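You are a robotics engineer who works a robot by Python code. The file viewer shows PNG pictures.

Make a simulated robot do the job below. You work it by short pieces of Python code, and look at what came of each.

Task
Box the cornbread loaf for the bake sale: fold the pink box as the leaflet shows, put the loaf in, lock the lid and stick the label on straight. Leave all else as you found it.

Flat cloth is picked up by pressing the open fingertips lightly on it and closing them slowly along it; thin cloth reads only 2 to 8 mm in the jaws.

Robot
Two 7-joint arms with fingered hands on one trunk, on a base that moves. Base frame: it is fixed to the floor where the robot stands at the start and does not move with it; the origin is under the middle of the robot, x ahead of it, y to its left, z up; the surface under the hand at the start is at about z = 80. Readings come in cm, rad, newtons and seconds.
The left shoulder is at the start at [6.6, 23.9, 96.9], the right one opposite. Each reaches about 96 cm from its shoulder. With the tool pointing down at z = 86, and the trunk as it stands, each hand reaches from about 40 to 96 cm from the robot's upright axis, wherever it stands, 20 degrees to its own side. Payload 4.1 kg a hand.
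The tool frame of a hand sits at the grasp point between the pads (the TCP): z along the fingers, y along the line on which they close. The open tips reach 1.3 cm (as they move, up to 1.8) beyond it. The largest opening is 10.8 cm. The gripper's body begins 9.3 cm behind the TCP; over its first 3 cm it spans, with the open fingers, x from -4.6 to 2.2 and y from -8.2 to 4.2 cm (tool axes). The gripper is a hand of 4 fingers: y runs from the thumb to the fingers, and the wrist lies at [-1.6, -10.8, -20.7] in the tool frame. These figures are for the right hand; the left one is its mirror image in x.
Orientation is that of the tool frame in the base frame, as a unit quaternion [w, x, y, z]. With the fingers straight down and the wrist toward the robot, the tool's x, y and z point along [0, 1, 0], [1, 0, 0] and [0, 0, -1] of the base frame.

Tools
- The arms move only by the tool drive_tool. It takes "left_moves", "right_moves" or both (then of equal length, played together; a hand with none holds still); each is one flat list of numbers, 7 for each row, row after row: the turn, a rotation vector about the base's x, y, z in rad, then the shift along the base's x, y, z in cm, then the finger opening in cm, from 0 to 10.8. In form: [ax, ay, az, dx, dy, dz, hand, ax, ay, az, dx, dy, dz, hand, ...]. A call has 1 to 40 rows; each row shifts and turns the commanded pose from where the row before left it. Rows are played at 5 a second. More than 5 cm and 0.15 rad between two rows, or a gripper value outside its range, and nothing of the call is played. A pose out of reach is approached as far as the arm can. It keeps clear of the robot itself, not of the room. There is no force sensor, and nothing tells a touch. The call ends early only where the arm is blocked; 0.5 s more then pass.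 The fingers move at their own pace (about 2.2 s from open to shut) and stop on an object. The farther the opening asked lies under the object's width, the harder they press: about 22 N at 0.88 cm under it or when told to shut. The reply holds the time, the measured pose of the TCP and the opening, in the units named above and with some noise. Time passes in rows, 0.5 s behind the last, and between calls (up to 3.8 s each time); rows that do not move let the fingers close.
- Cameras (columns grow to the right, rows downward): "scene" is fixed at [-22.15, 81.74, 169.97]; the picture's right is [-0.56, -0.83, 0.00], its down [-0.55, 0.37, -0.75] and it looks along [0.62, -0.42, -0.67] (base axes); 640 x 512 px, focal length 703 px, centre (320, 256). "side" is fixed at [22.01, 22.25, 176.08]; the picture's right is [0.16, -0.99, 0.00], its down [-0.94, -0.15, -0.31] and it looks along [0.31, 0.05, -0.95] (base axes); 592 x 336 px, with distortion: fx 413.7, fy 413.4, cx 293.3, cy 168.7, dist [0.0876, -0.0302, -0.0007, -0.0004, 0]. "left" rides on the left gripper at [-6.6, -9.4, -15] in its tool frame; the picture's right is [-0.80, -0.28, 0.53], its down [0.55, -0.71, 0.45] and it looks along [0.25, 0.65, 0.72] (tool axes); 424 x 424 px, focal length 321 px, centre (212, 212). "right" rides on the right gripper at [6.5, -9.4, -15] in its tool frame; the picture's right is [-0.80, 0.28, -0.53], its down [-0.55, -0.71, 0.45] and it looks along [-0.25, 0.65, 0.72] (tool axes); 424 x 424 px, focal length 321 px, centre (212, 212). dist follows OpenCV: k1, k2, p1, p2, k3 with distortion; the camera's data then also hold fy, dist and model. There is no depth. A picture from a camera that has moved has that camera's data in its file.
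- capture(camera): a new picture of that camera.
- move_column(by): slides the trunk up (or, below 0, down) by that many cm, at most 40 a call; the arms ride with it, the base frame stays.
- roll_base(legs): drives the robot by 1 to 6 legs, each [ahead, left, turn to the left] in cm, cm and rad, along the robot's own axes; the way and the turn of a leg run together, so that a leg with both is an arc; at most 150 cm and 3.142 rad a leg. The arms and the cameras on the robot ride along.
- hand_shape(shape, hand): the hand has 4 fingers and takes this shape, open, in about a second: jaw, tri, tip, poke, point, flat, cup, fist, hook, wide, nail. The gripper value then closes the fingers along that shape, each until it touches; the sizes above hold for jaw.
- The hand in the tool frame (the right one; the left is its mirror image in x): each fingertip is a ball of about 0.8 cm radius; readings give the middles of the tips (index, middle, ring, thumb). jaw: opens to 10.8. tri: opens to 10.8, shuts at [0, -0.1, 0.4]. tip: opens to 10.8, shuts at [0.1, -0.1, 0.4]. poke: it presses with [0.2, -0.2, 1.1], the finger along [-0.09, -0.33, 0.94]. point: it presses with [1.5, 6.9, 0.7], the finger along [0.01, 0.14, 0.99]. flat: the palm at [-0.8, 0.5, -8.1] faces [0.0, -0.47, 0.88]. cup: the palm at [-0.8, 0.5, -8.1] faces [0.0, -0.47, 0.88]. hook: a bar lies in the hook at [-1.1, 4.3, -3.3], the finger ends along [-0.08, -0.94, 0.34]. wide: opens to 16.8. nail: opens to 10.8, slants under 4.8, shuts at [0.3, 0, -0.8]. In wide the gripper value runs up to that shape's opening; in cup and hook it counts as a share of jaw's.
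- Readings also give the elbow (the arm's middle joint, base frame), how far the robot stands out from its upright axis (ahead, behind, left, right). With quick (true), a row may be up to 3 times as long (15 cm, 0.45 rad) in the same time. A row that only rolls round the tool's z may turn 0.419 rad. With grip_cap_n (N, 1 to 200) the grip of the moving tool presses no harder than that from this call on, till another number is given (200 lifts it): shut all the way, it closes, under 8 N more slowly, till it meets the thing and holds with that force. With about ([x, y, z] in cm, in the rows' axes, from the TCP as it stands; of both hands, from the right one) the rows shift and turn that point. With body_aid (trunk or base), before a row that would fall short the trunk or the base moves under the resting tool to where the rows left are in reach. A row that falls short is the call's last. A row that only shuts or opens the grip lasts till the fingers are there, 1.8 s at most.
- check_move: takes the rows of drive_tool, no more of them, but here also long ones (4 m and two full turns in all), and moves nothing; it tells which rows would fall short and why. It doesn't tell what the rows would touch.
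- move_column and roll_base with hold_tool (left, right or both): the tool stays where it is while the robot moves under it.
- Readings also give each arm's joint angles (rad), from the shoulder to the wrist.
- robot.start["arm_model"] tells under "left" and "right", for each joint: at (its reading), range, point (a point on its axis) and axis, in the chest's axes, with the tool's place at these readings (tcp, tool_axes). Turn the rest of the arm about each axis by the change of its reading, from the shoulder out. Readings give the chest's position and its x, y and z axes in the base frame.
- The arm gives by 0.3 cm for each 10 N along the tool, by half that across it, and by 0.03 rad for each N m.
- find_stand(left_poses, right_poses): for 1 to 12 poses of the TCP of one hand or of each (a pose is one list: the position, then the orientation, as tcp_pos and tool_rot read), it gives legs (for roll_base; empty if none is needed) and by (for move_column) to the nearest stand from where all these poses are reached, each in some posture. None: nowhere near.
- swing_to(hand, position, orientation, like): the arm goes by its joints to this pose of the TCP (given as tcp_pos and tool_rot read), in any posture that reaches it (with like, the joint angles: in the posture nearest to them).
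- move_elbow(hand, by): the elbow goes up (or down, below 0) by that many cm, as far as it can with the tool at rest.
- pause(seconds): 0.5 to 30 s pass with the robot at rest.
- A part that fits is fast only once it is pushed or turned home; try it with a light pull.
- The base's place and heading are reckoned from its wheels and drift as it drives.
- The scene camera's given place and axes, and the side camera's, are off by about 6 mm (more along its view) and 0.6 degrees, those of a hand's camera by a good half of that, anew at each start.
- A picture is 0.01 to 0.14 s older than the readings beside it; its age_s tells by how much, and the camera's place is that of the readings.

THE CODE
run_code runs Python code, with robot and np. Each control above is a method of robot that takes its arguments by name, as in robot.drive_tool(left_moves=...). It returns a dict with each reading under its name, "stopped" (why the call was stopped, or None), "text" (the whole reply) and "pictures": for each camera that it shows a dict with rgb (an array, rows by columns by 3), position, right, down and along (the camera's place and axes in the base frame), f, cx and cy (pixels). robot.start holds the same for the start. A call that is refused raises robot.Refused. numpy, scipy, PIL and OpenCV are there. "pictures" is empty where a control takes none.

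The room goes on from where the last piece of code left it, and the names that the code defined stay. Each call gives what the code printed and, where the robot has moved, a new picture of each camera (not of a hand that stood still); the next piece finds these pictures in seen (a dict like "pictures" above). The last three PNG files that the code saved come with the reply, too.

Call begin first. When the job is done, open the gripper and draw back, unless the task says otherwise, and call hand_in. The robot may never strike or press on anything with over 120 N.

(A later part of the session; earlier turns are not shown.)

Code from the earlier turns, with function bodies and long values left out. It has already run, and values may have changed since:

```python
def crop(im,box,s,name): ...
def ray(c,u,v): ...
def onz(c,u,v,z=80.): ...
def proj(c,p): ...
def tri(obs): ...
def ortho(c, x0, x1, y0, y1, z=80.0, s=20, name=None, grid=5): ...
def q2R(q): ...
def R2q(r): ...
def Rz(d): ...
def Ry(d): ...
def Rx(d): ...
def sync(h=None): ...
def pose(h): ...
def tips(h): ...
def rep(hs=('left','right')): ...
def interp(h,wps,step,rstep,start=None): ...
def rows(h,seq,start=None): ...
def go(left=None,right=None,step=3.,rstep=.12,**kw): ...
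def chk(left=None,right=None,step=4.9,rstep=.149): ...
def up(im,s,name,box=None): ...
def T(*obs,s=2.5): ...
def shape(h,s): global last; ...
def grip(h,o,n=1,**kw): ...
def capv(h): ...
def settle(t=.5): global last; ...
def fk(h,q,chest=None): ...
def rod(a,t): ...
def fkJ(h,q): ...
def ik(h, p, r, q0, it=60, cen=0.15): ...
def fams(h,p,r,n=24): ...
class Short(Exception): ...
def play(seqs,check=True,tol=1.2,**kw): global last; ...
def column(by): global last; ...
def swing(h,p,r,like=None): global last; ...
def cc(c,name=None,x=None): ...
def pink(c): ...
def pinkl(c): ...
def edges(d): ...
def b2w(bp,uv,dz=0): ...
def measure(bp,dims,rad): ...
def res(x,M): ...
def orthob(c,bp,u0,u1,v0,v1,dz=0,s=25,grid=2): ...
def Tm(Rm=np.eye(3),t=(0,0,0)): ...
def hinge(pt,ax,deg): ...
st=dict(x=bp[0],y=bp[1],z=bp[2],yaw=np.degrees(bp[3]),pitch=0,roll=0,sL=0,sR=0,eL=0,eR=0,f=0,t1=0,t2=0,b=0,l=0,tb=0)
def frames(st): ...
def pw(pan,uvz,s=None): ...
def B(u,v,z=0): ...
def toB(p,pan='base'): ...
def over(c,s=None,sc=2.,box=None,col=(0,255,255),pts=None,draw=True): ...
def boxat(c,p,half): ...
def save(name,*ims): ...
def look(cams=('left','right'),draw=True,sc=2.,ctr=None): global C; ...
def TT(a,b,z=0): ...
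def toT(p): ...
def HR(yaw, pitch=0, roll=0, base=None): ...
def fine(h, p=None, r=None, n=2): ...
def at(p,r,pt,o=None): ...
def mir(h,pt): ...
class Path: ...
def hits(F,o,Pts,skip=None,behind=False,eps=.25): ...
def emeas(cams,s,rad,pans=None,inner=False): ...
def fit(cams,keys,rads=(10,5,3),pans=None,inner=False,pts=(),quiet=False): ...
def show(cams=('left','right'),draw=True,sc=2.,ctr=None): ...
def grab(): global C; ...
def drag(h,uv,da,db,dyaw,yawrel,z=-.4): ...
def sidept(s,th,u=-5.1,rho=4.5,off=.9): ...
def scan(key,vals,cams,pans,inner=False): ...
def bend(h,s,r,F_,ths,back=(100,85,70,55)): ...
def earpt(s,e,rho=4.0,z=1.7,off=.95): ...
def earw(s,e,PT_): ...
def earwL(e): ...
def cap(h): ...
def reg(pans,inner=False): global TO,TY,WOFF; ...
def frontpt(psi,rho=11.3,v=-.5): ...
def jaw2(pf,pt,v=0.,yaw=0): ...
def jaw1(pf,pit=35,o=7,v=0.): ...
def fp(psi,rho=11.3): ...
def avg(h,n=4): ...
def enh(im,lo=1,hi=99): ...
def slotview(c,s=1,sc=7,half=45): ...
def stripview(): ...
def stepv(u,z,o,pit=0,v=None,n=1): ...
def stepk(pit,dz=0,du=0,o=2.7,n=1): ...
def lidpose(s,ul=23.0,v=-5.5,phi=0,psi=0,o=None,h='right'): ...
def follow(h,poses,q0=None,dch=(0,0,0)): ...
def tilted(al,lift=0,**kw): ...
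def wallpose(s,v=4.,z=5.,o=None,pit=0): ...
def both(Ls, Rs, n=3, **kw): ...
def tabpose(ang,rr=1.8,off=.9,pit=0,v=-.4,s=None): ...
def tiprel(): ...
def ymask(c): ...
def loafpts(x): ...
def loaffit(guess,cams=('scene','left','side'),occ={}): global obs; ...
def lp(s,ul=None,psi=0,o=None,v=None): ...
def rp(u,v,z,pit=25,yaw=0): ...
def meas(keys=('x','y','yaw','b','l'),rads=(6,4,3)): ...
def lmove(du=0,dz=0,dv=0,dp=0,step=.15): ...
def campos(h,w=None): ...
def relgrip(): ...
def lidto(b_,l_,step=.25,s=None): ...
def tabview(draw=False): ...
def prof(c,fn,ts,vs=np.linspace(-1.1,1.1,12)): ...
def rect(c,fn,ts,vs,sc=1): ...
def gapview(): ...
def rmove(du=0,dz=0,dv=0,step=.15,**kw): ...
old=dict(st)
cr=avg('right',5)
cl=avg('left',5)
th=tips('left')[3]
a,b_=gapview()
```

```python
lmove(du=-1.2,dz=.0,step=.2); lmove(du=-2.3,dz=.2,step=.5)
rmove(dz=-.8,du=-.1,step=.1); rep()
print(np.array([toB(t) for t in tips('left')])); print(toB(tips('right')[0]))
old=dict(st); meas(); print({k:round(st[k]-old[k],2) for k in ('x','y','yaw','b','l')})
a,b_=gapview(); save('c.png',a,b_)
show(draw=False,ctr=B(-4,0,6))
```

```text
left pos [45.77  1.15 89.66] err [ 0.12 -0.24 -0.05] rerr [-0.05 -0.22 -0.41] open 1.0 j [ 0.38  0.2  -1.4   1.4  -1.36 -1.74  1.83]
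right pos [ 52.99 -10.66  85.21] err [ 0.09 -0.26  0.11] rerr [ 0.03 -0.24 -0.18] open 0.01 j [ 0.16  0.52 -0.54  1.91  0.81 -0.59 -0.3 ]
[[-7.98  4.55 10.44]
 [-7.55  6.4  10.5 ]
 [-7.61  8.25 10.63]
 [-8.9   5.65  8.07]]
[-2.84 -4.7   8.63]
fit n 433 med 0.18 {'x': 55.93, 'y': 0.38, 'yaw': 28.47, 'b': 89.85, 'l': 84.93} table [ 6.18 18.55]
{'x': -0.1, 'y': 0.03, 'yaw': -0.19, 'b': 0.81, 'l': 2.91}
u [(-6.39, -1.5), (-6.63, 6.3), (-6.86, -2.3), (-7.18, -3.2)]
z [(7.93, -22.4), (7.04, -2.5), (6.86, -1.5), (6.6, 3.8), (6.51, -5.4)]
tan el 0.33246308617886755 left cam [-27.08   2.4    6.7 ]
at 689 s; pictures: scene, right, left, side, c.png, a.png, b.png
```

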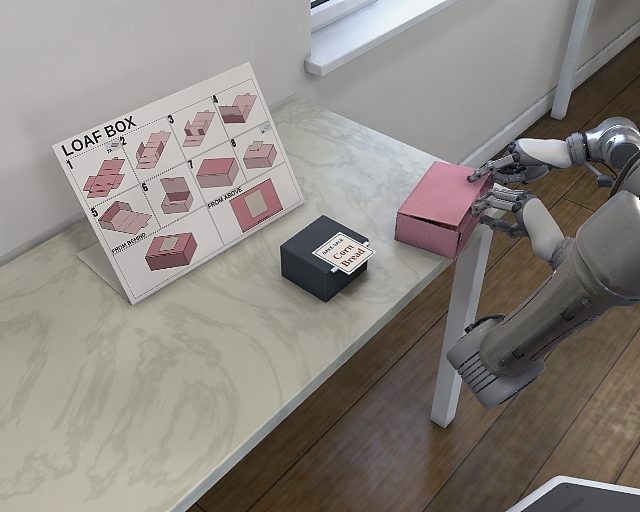

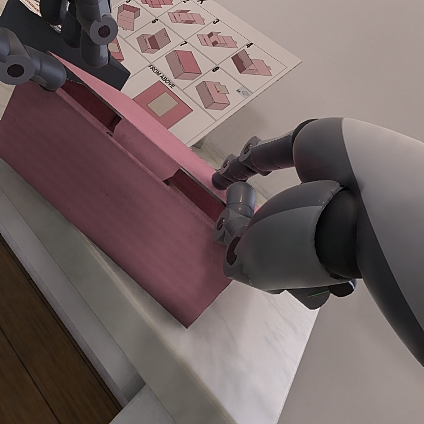

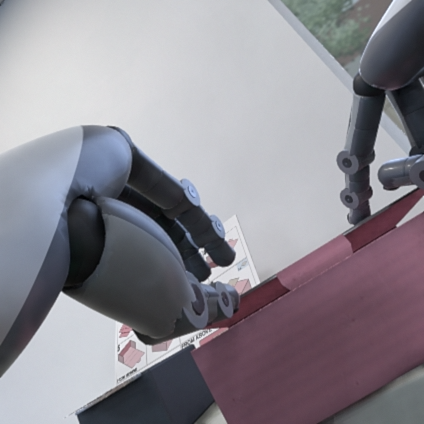

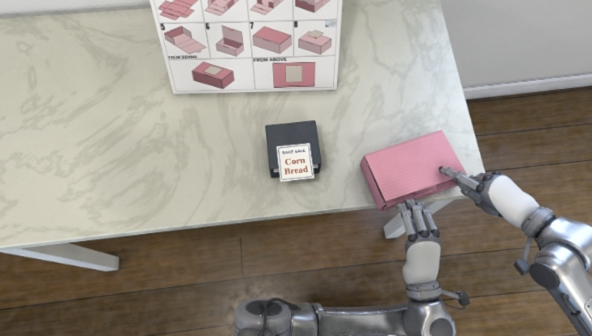

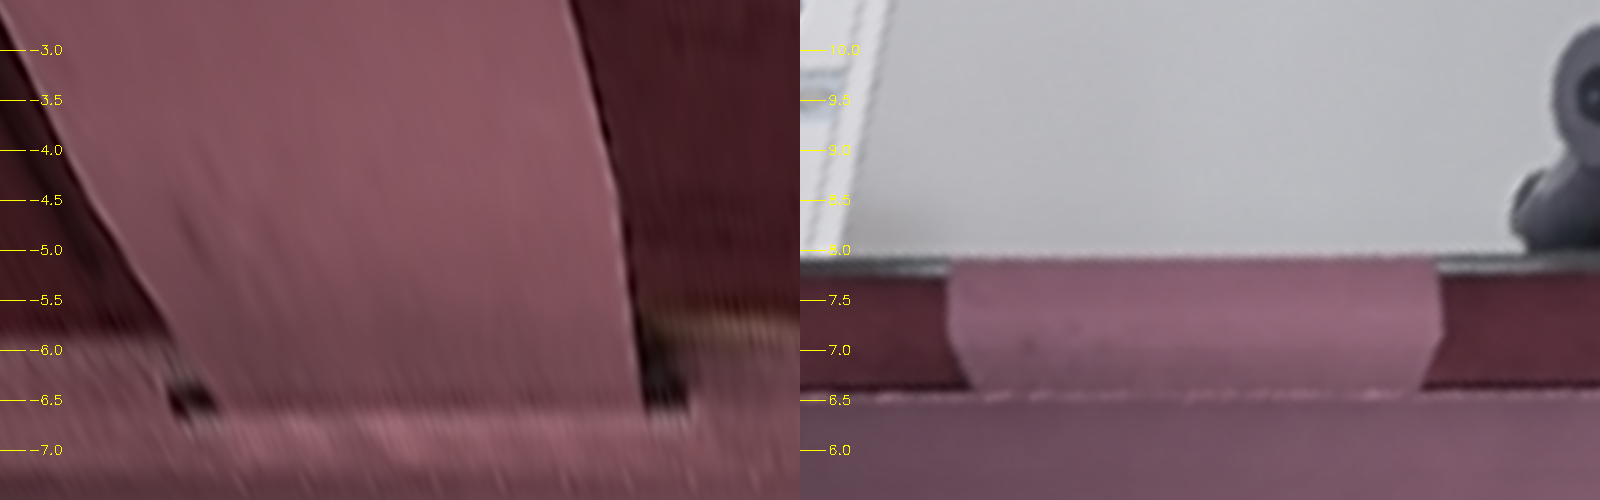

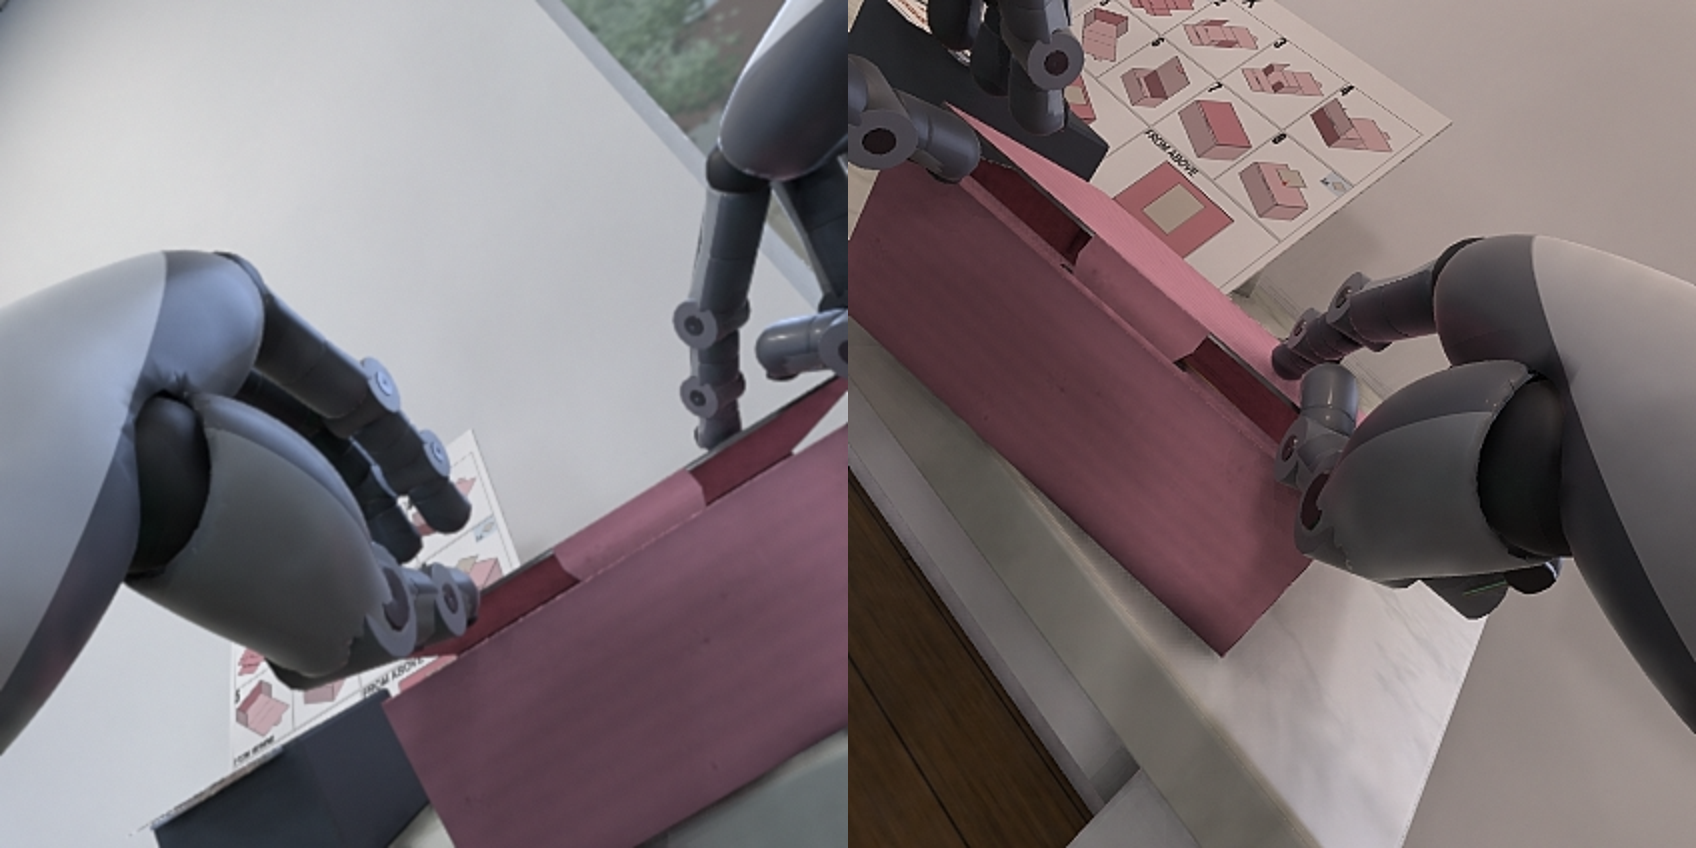

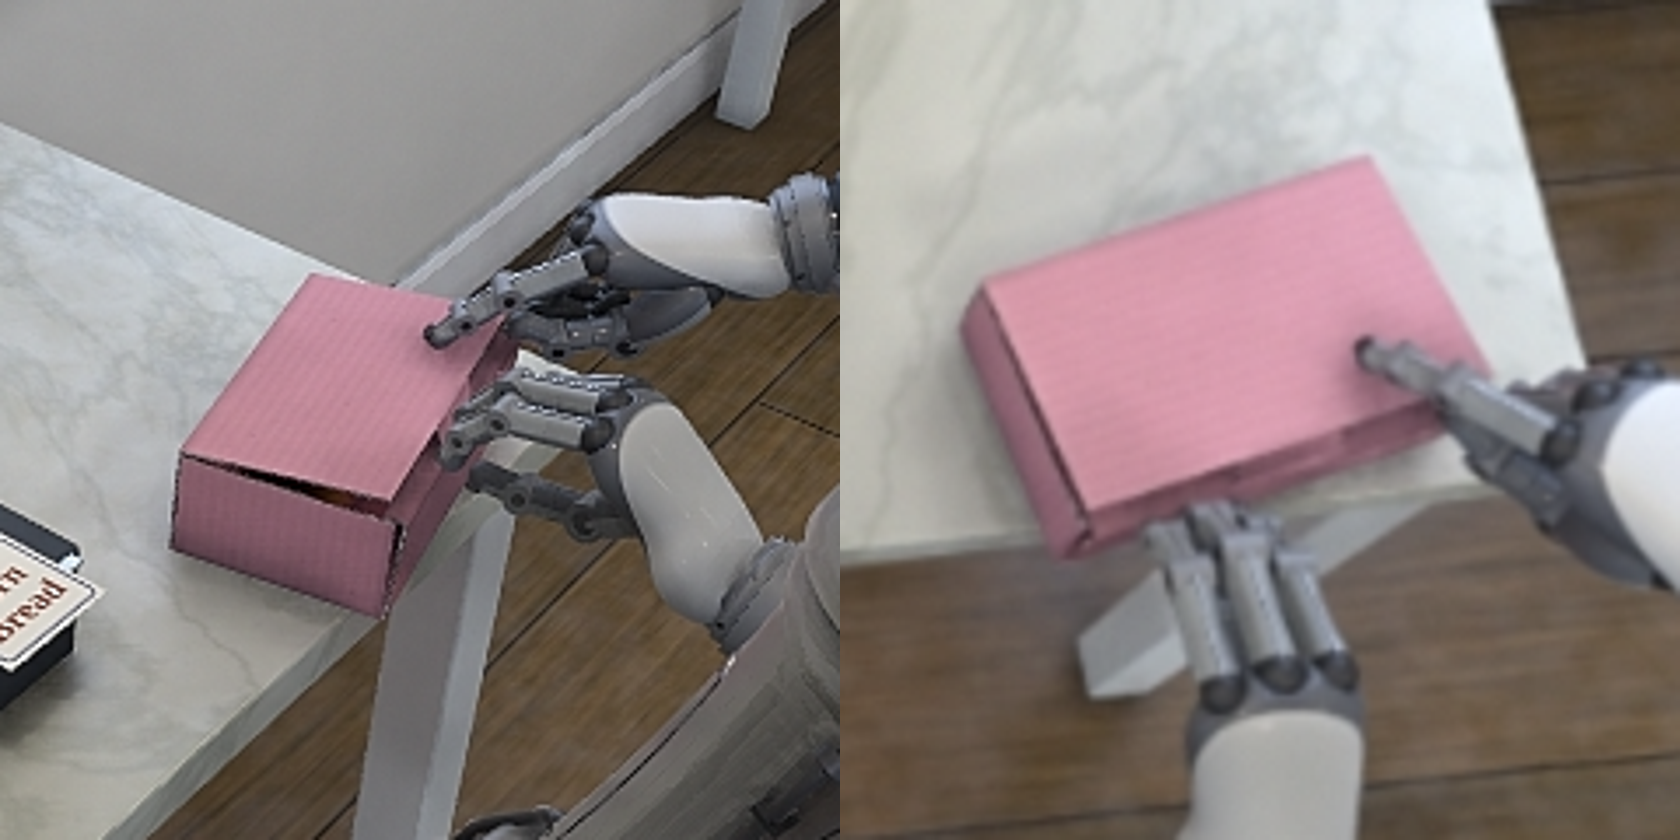

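```python
rmove(dz=-.9,du=-.05,step=.1); rep(['right'])
print(toB(tips('right')[0]))
old=dict(st); meas(); print({k:round(st[k]-old[k],2) for k in ('x','y','yaw','b','l')})
a,b_=gapview(); save('c.png',a,b_)
show(draw=False,ctr=B(-4,0,6))
```

```text
right pos [ 52.97 -10.53  84.47] err [ 0.11 -0.11  0.27] rerr [ 0.39 -0.22 -0.22] open 0.01 j [ 0.15  0.52 -0.55  1.89  0.83 -0.56 -0.32]
[-2.81 -4.75  7.74]
fit n 490 med 0.19 {'x': 55.95, 'y': 0.4, 'yaw': 28.64, 'b': 90.85, 'l': 88.38} table [ 6.2  18.57]
{'x': 0.02, 'y': 0.02, 'yaw': 0.17, 'b': 1.0, 'l': 3.45}
u [(-4.74, -7.5), (-6.29, -2.0), (-6.57, 10.1), (-6.84, -2.3), (-7.11, -5.9)]
z [(7.01, -29.4), (6.71, -1.2), (6.6, 5.6), (6.5, -3.1)]
tan el 0.2844063164926836 left cam [-27.09   2.48   6.7 ]
at 691 s; pictures: scene, right, side, c.png, a.png, b.png
```

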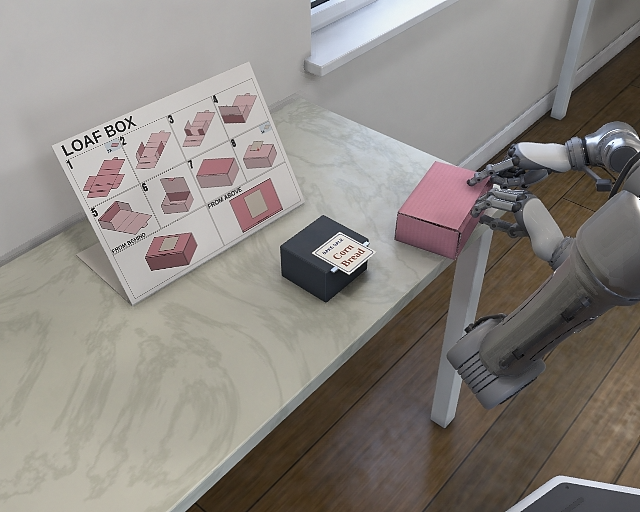

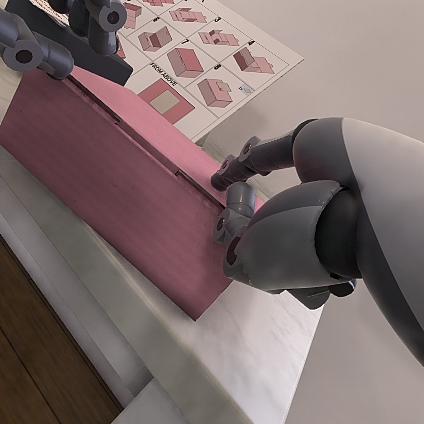

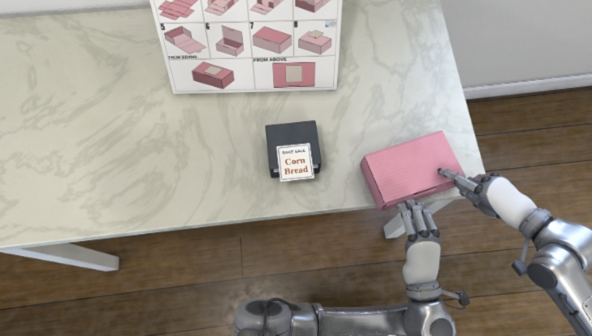

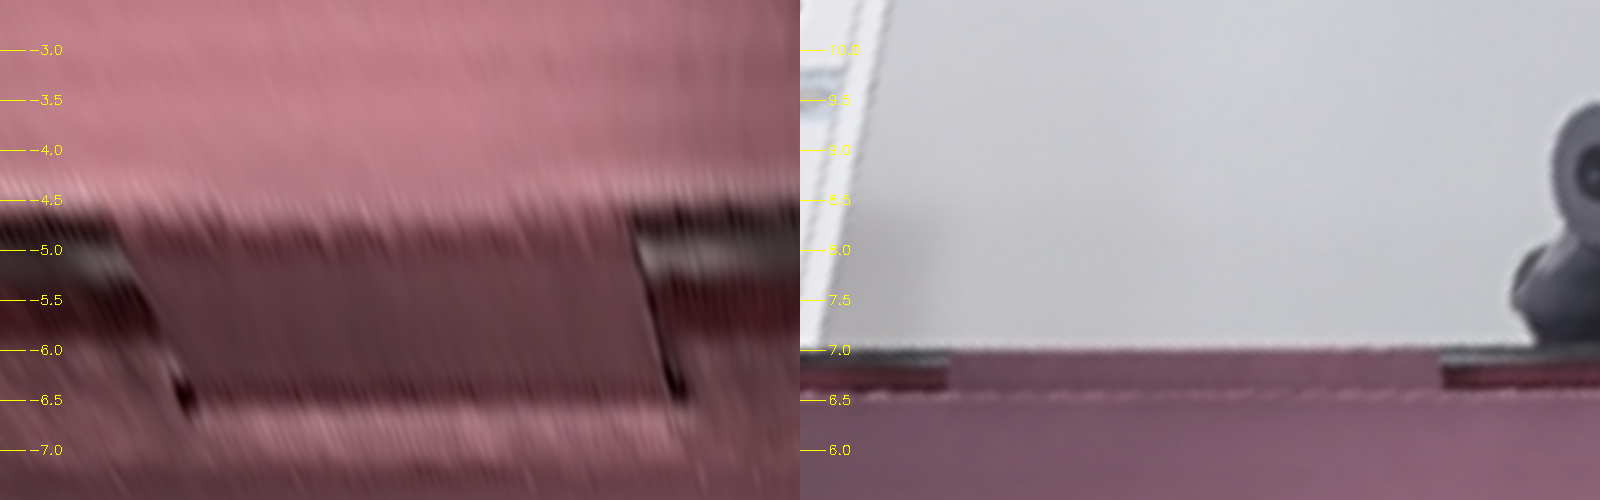

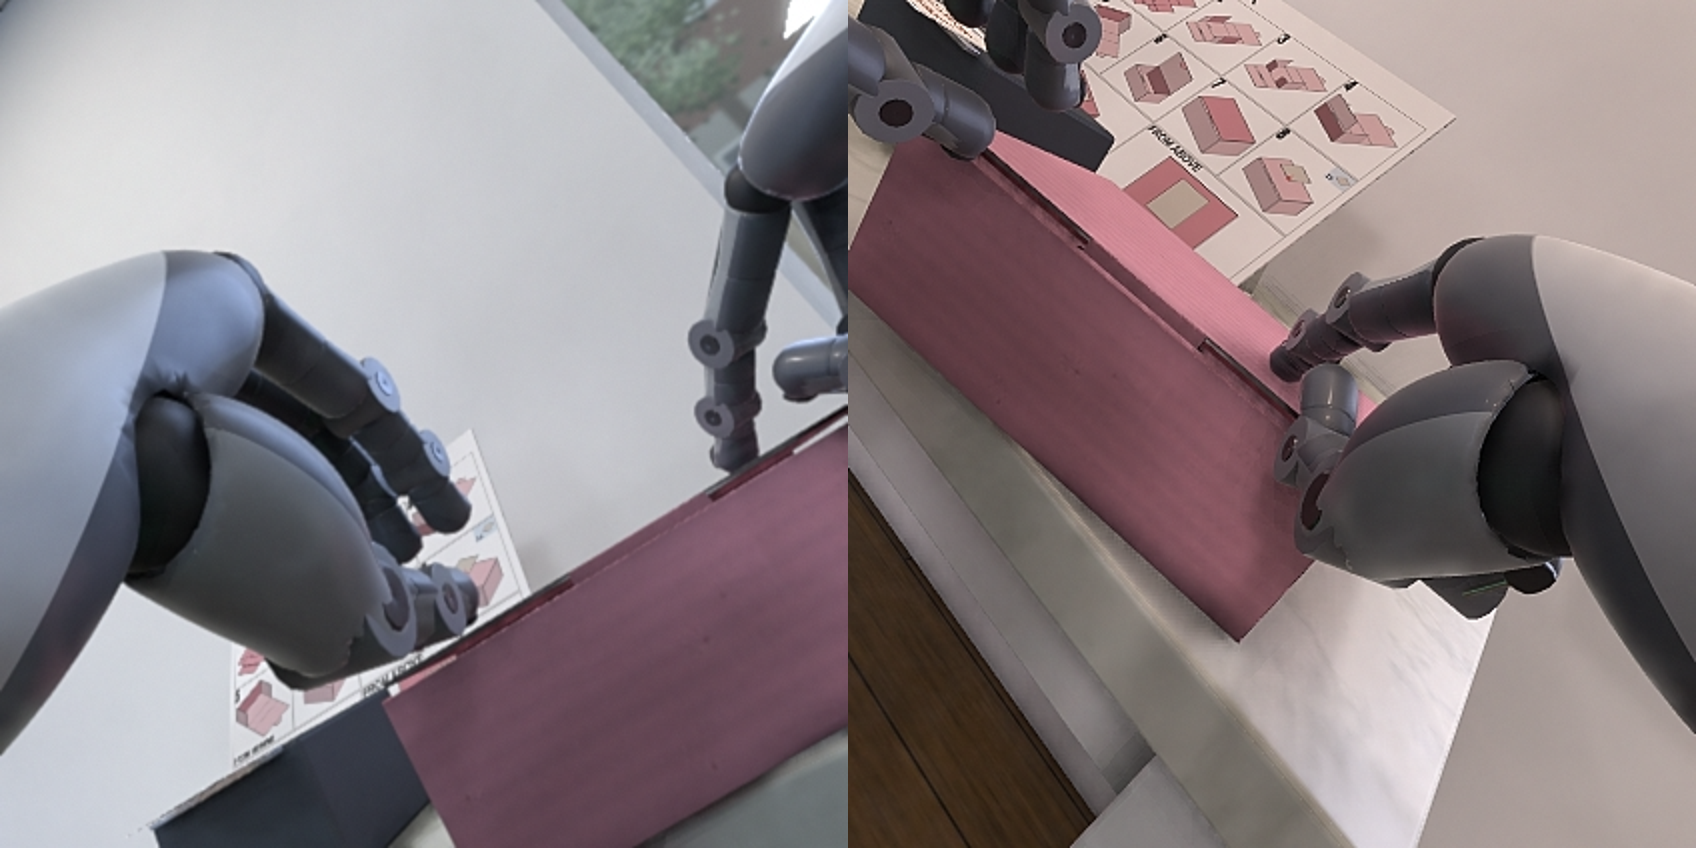

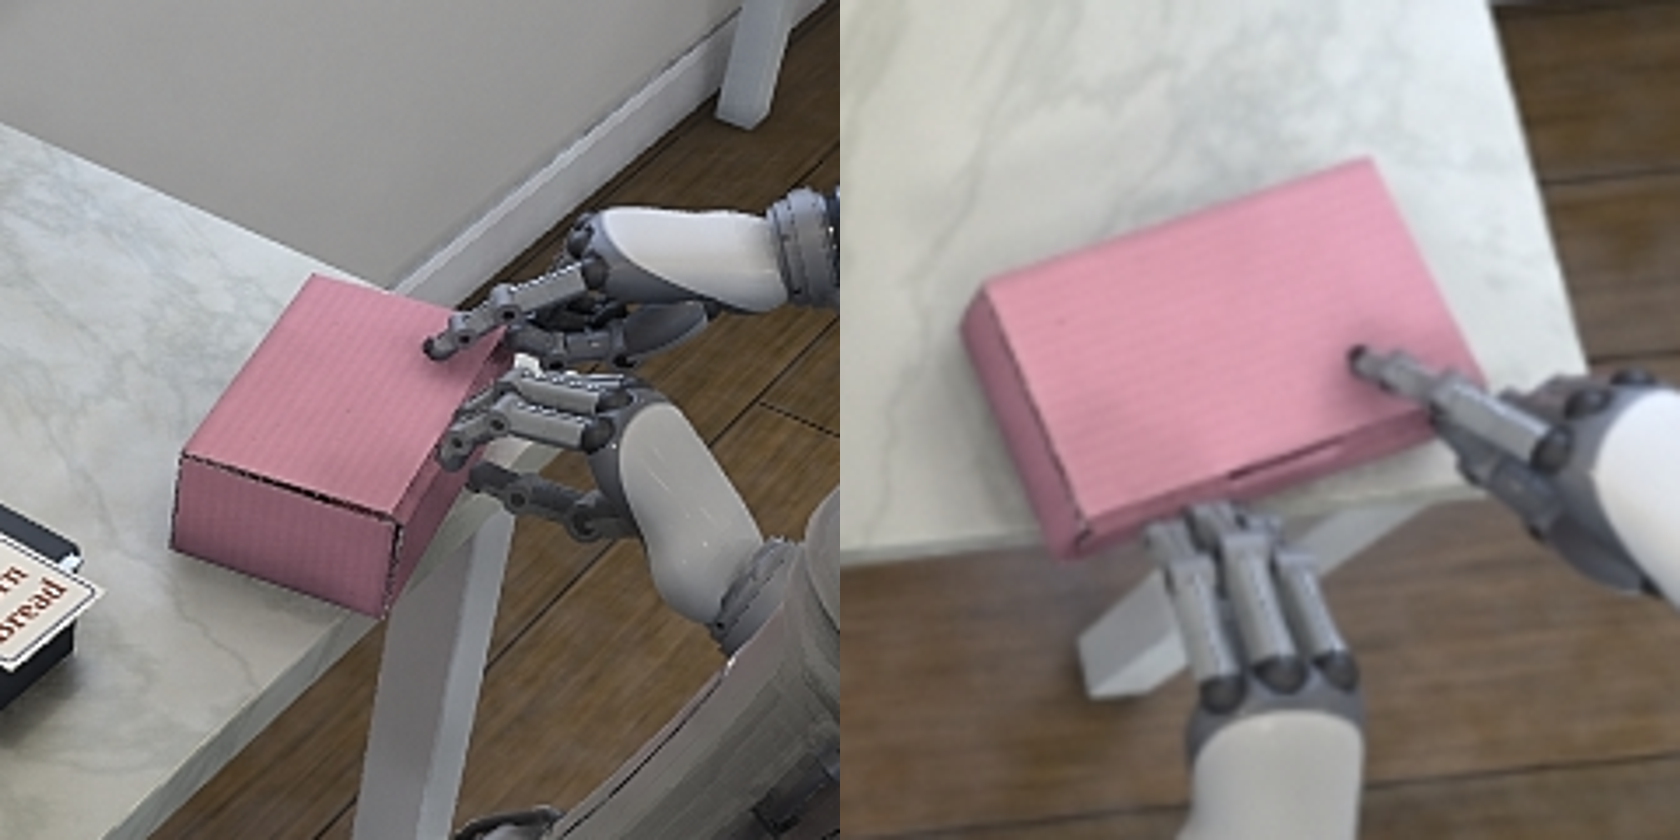

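```python
rmove(dz=-.45,step=.08); rep(['right'])
print(np.array([toB(t) for t in tips('right')]))
old=dict(st); meas(); print({k:round(st[k]-old[k],2) for k in ('x','y','yaw','b','l')})
a,b_=gapview(); save('c.png',a,b_)
show(draw=False,ctr=B(-4,0,6))
```

```text
right pos [ 52.78 -10.49  83.96] err [-0.08 -0.07  0.21] rerr [ 0.64 -0.58 -0.18] open 0.01 j [ 0.15  0.52 -0.56  1.88  0.84 -0.54 -0.34]
[[ -2.98  -4.6    7.33]
 [-11.21 -10.36   8.68]
 [-11.22 -12.01   9.11]
 [ -7.12  -6.6    8.14]]
fit n 582 med 0.36 {'x': 55.97, 'y': 0.39, 'yaw': 28.67, 'b': 91.09, 'l': 89.7} table [ 6.21 18.55]
{'x': 0.02, 'y': -0.01, 'yaw': 0.03, 'b': 0.24, 'l': 1.32}
u [(-5.62, -9.9), (-5.98, 1.4), (-6.38, -2.4), (-6.67, 12.2), (-7.19, -6.7)]
z [(6.81, -31.1), (6.61, 8.4), (6.51, -3.5), (6.39, 1.2)]
tan el 0.26009028534426093 left cam [-27.14   2.5    6.71]
at 693 s; pictures: scene, right, side, c.png, a.png, b.png
```

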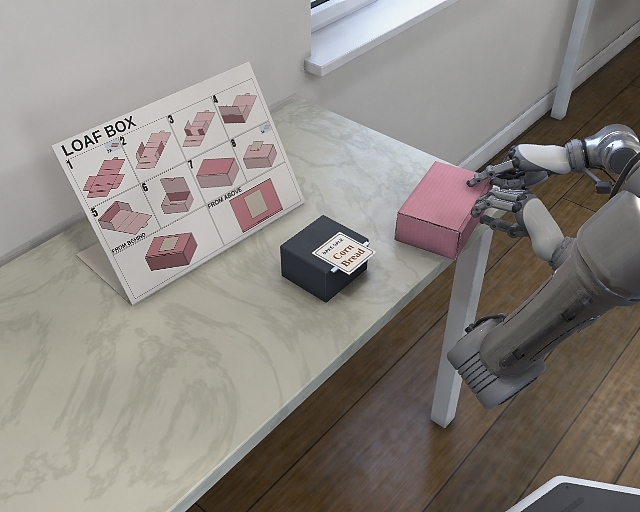

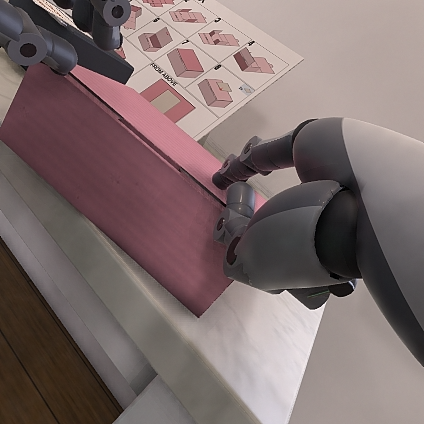

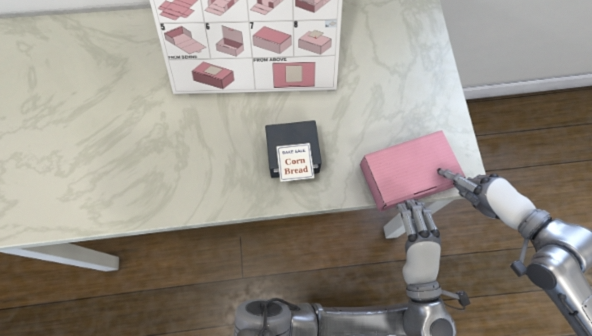

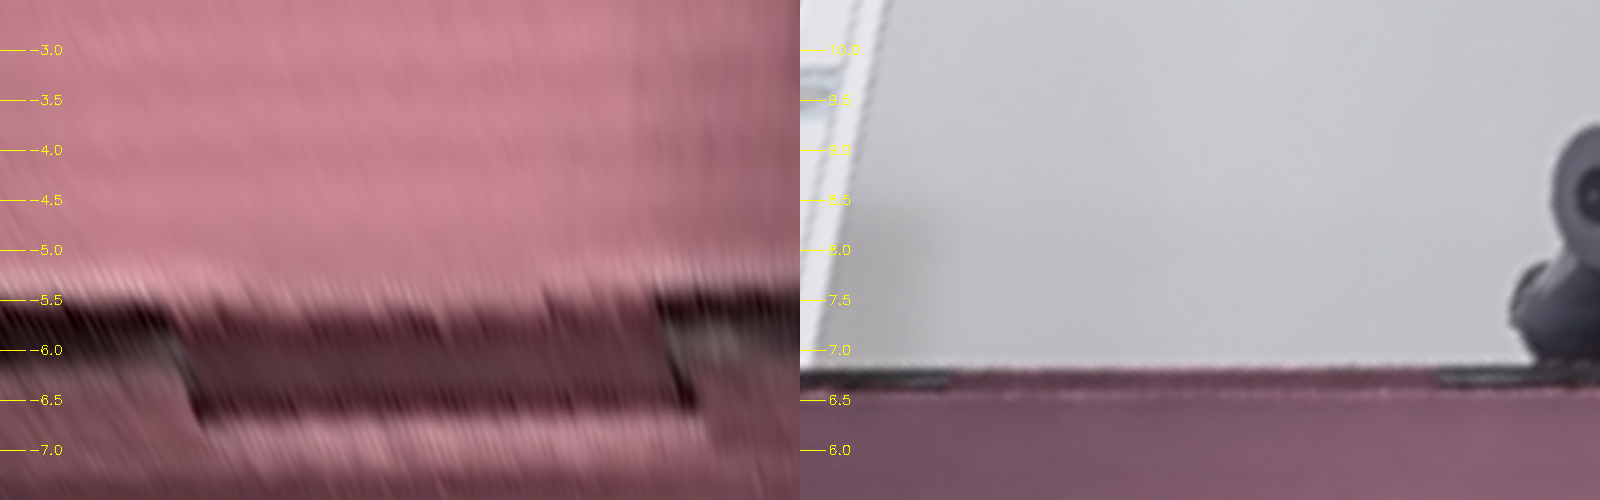

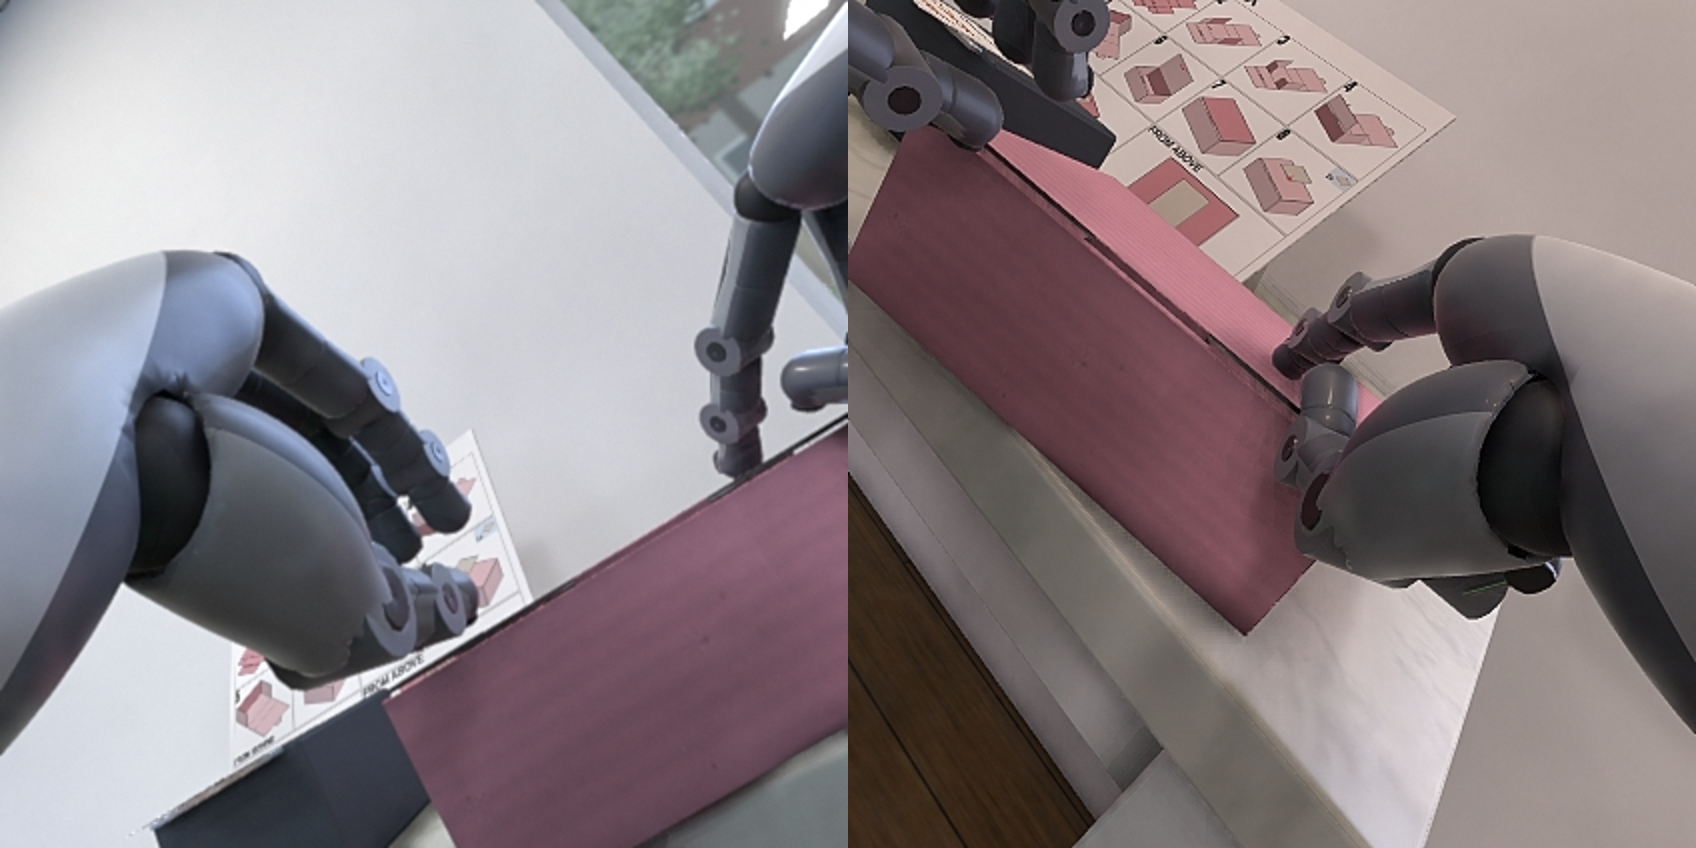

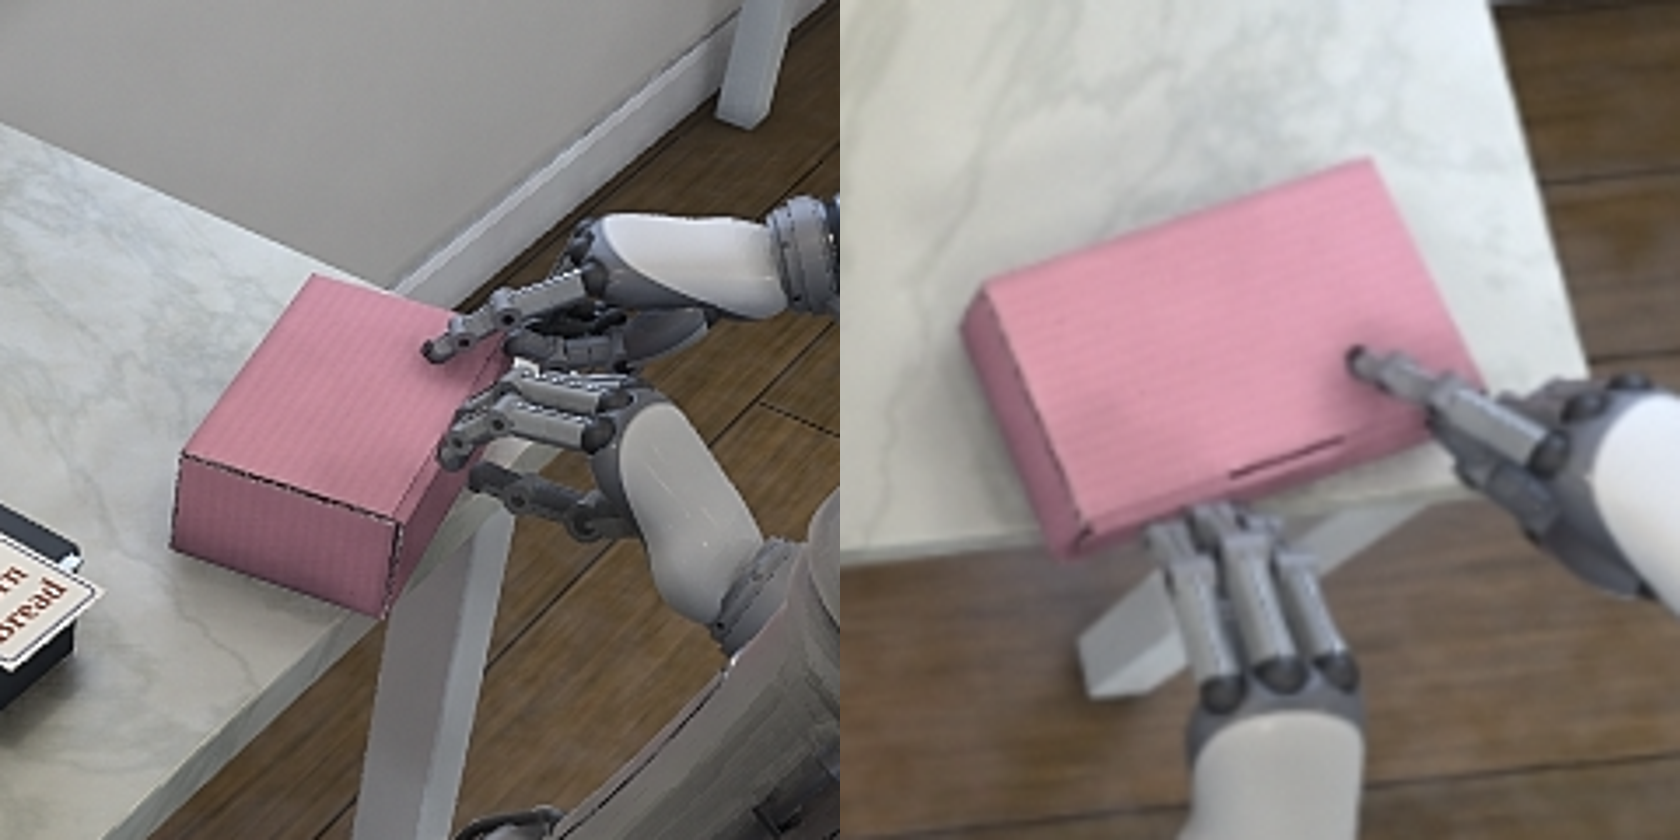

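```python
rmove(dz=-.15,step=.08); rep(['right']); a0,b0=gapview()
rmove(dz=1.3,step=.12); rep(['right'])
print(np.array([toB(t) for t in tips('right')]))
old=dict(st); meas(); print({k:round(st[k]-old[k],2) for k in ('x','y','yaw','b','l')})
a,b_=gapview(); save('c.png',a,b_)
show(draw=False,ctr=B(-4,0,6))
```

```text
right pos [ 52.88 -10.54  83.9 ] err [ 0.02 -0.12  0.3 ] rerr [ 0.89 -0.64 -0.3 ] open 0.01 j [ 0.15  0.52 -0.56  1.88  0.84 -0.54 -0.34]
u [(-5.8, -10.1), (-6.27, -1.3), (-6.56, 12.0), (-7.09, -6.5)]
z [(6.73, -29.4), (6.6, 9.4), (6.51, -3.6)]
tan el 0.24915327915763916 left cam [-27.15   2.51   6.71]
right pos [ 52.9  -10.6   85.01] err [ 0.04 -0.18  0.11] rerr [ 0.04 -0.21 -0.28] open 10.37 j [ 0.16  0.52 -0.54  1.91  0.81 -0.58 -0.3 ]
[[ -3.13  -4.82   8.13]
 [-11.13 -10.46   9.78]
 [-11.13 -12.1   10.22]
 [ -7.03  -6.71   9.17]]
fit n 547 med 0.37 {'x': 55.99, 'y': 0.41, 'yaw': 28.4, 'b': 91.88, 'l': 88.45} table [ 6.24 18.56]
{'x': 0.02, 'y': 0.01, 'yaw': -0.27, 'b': 0.79, 'l': -1.25}
u [(-5.35, -11.9), (-5.78, -1.9), (-6.02, 14.9), (-6.26, -3.7), (-6.56, -8.2), (-6.81, 1.5)]
z [(6.73, -30.3), (6.6, 11.0), (6.5, -4.6)]
tan el 0.3319253539884865 left cam [-27.15   2.36   6.71]
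at 696 s; pictures: scene, right, side, c.png, a.png, b.png
```

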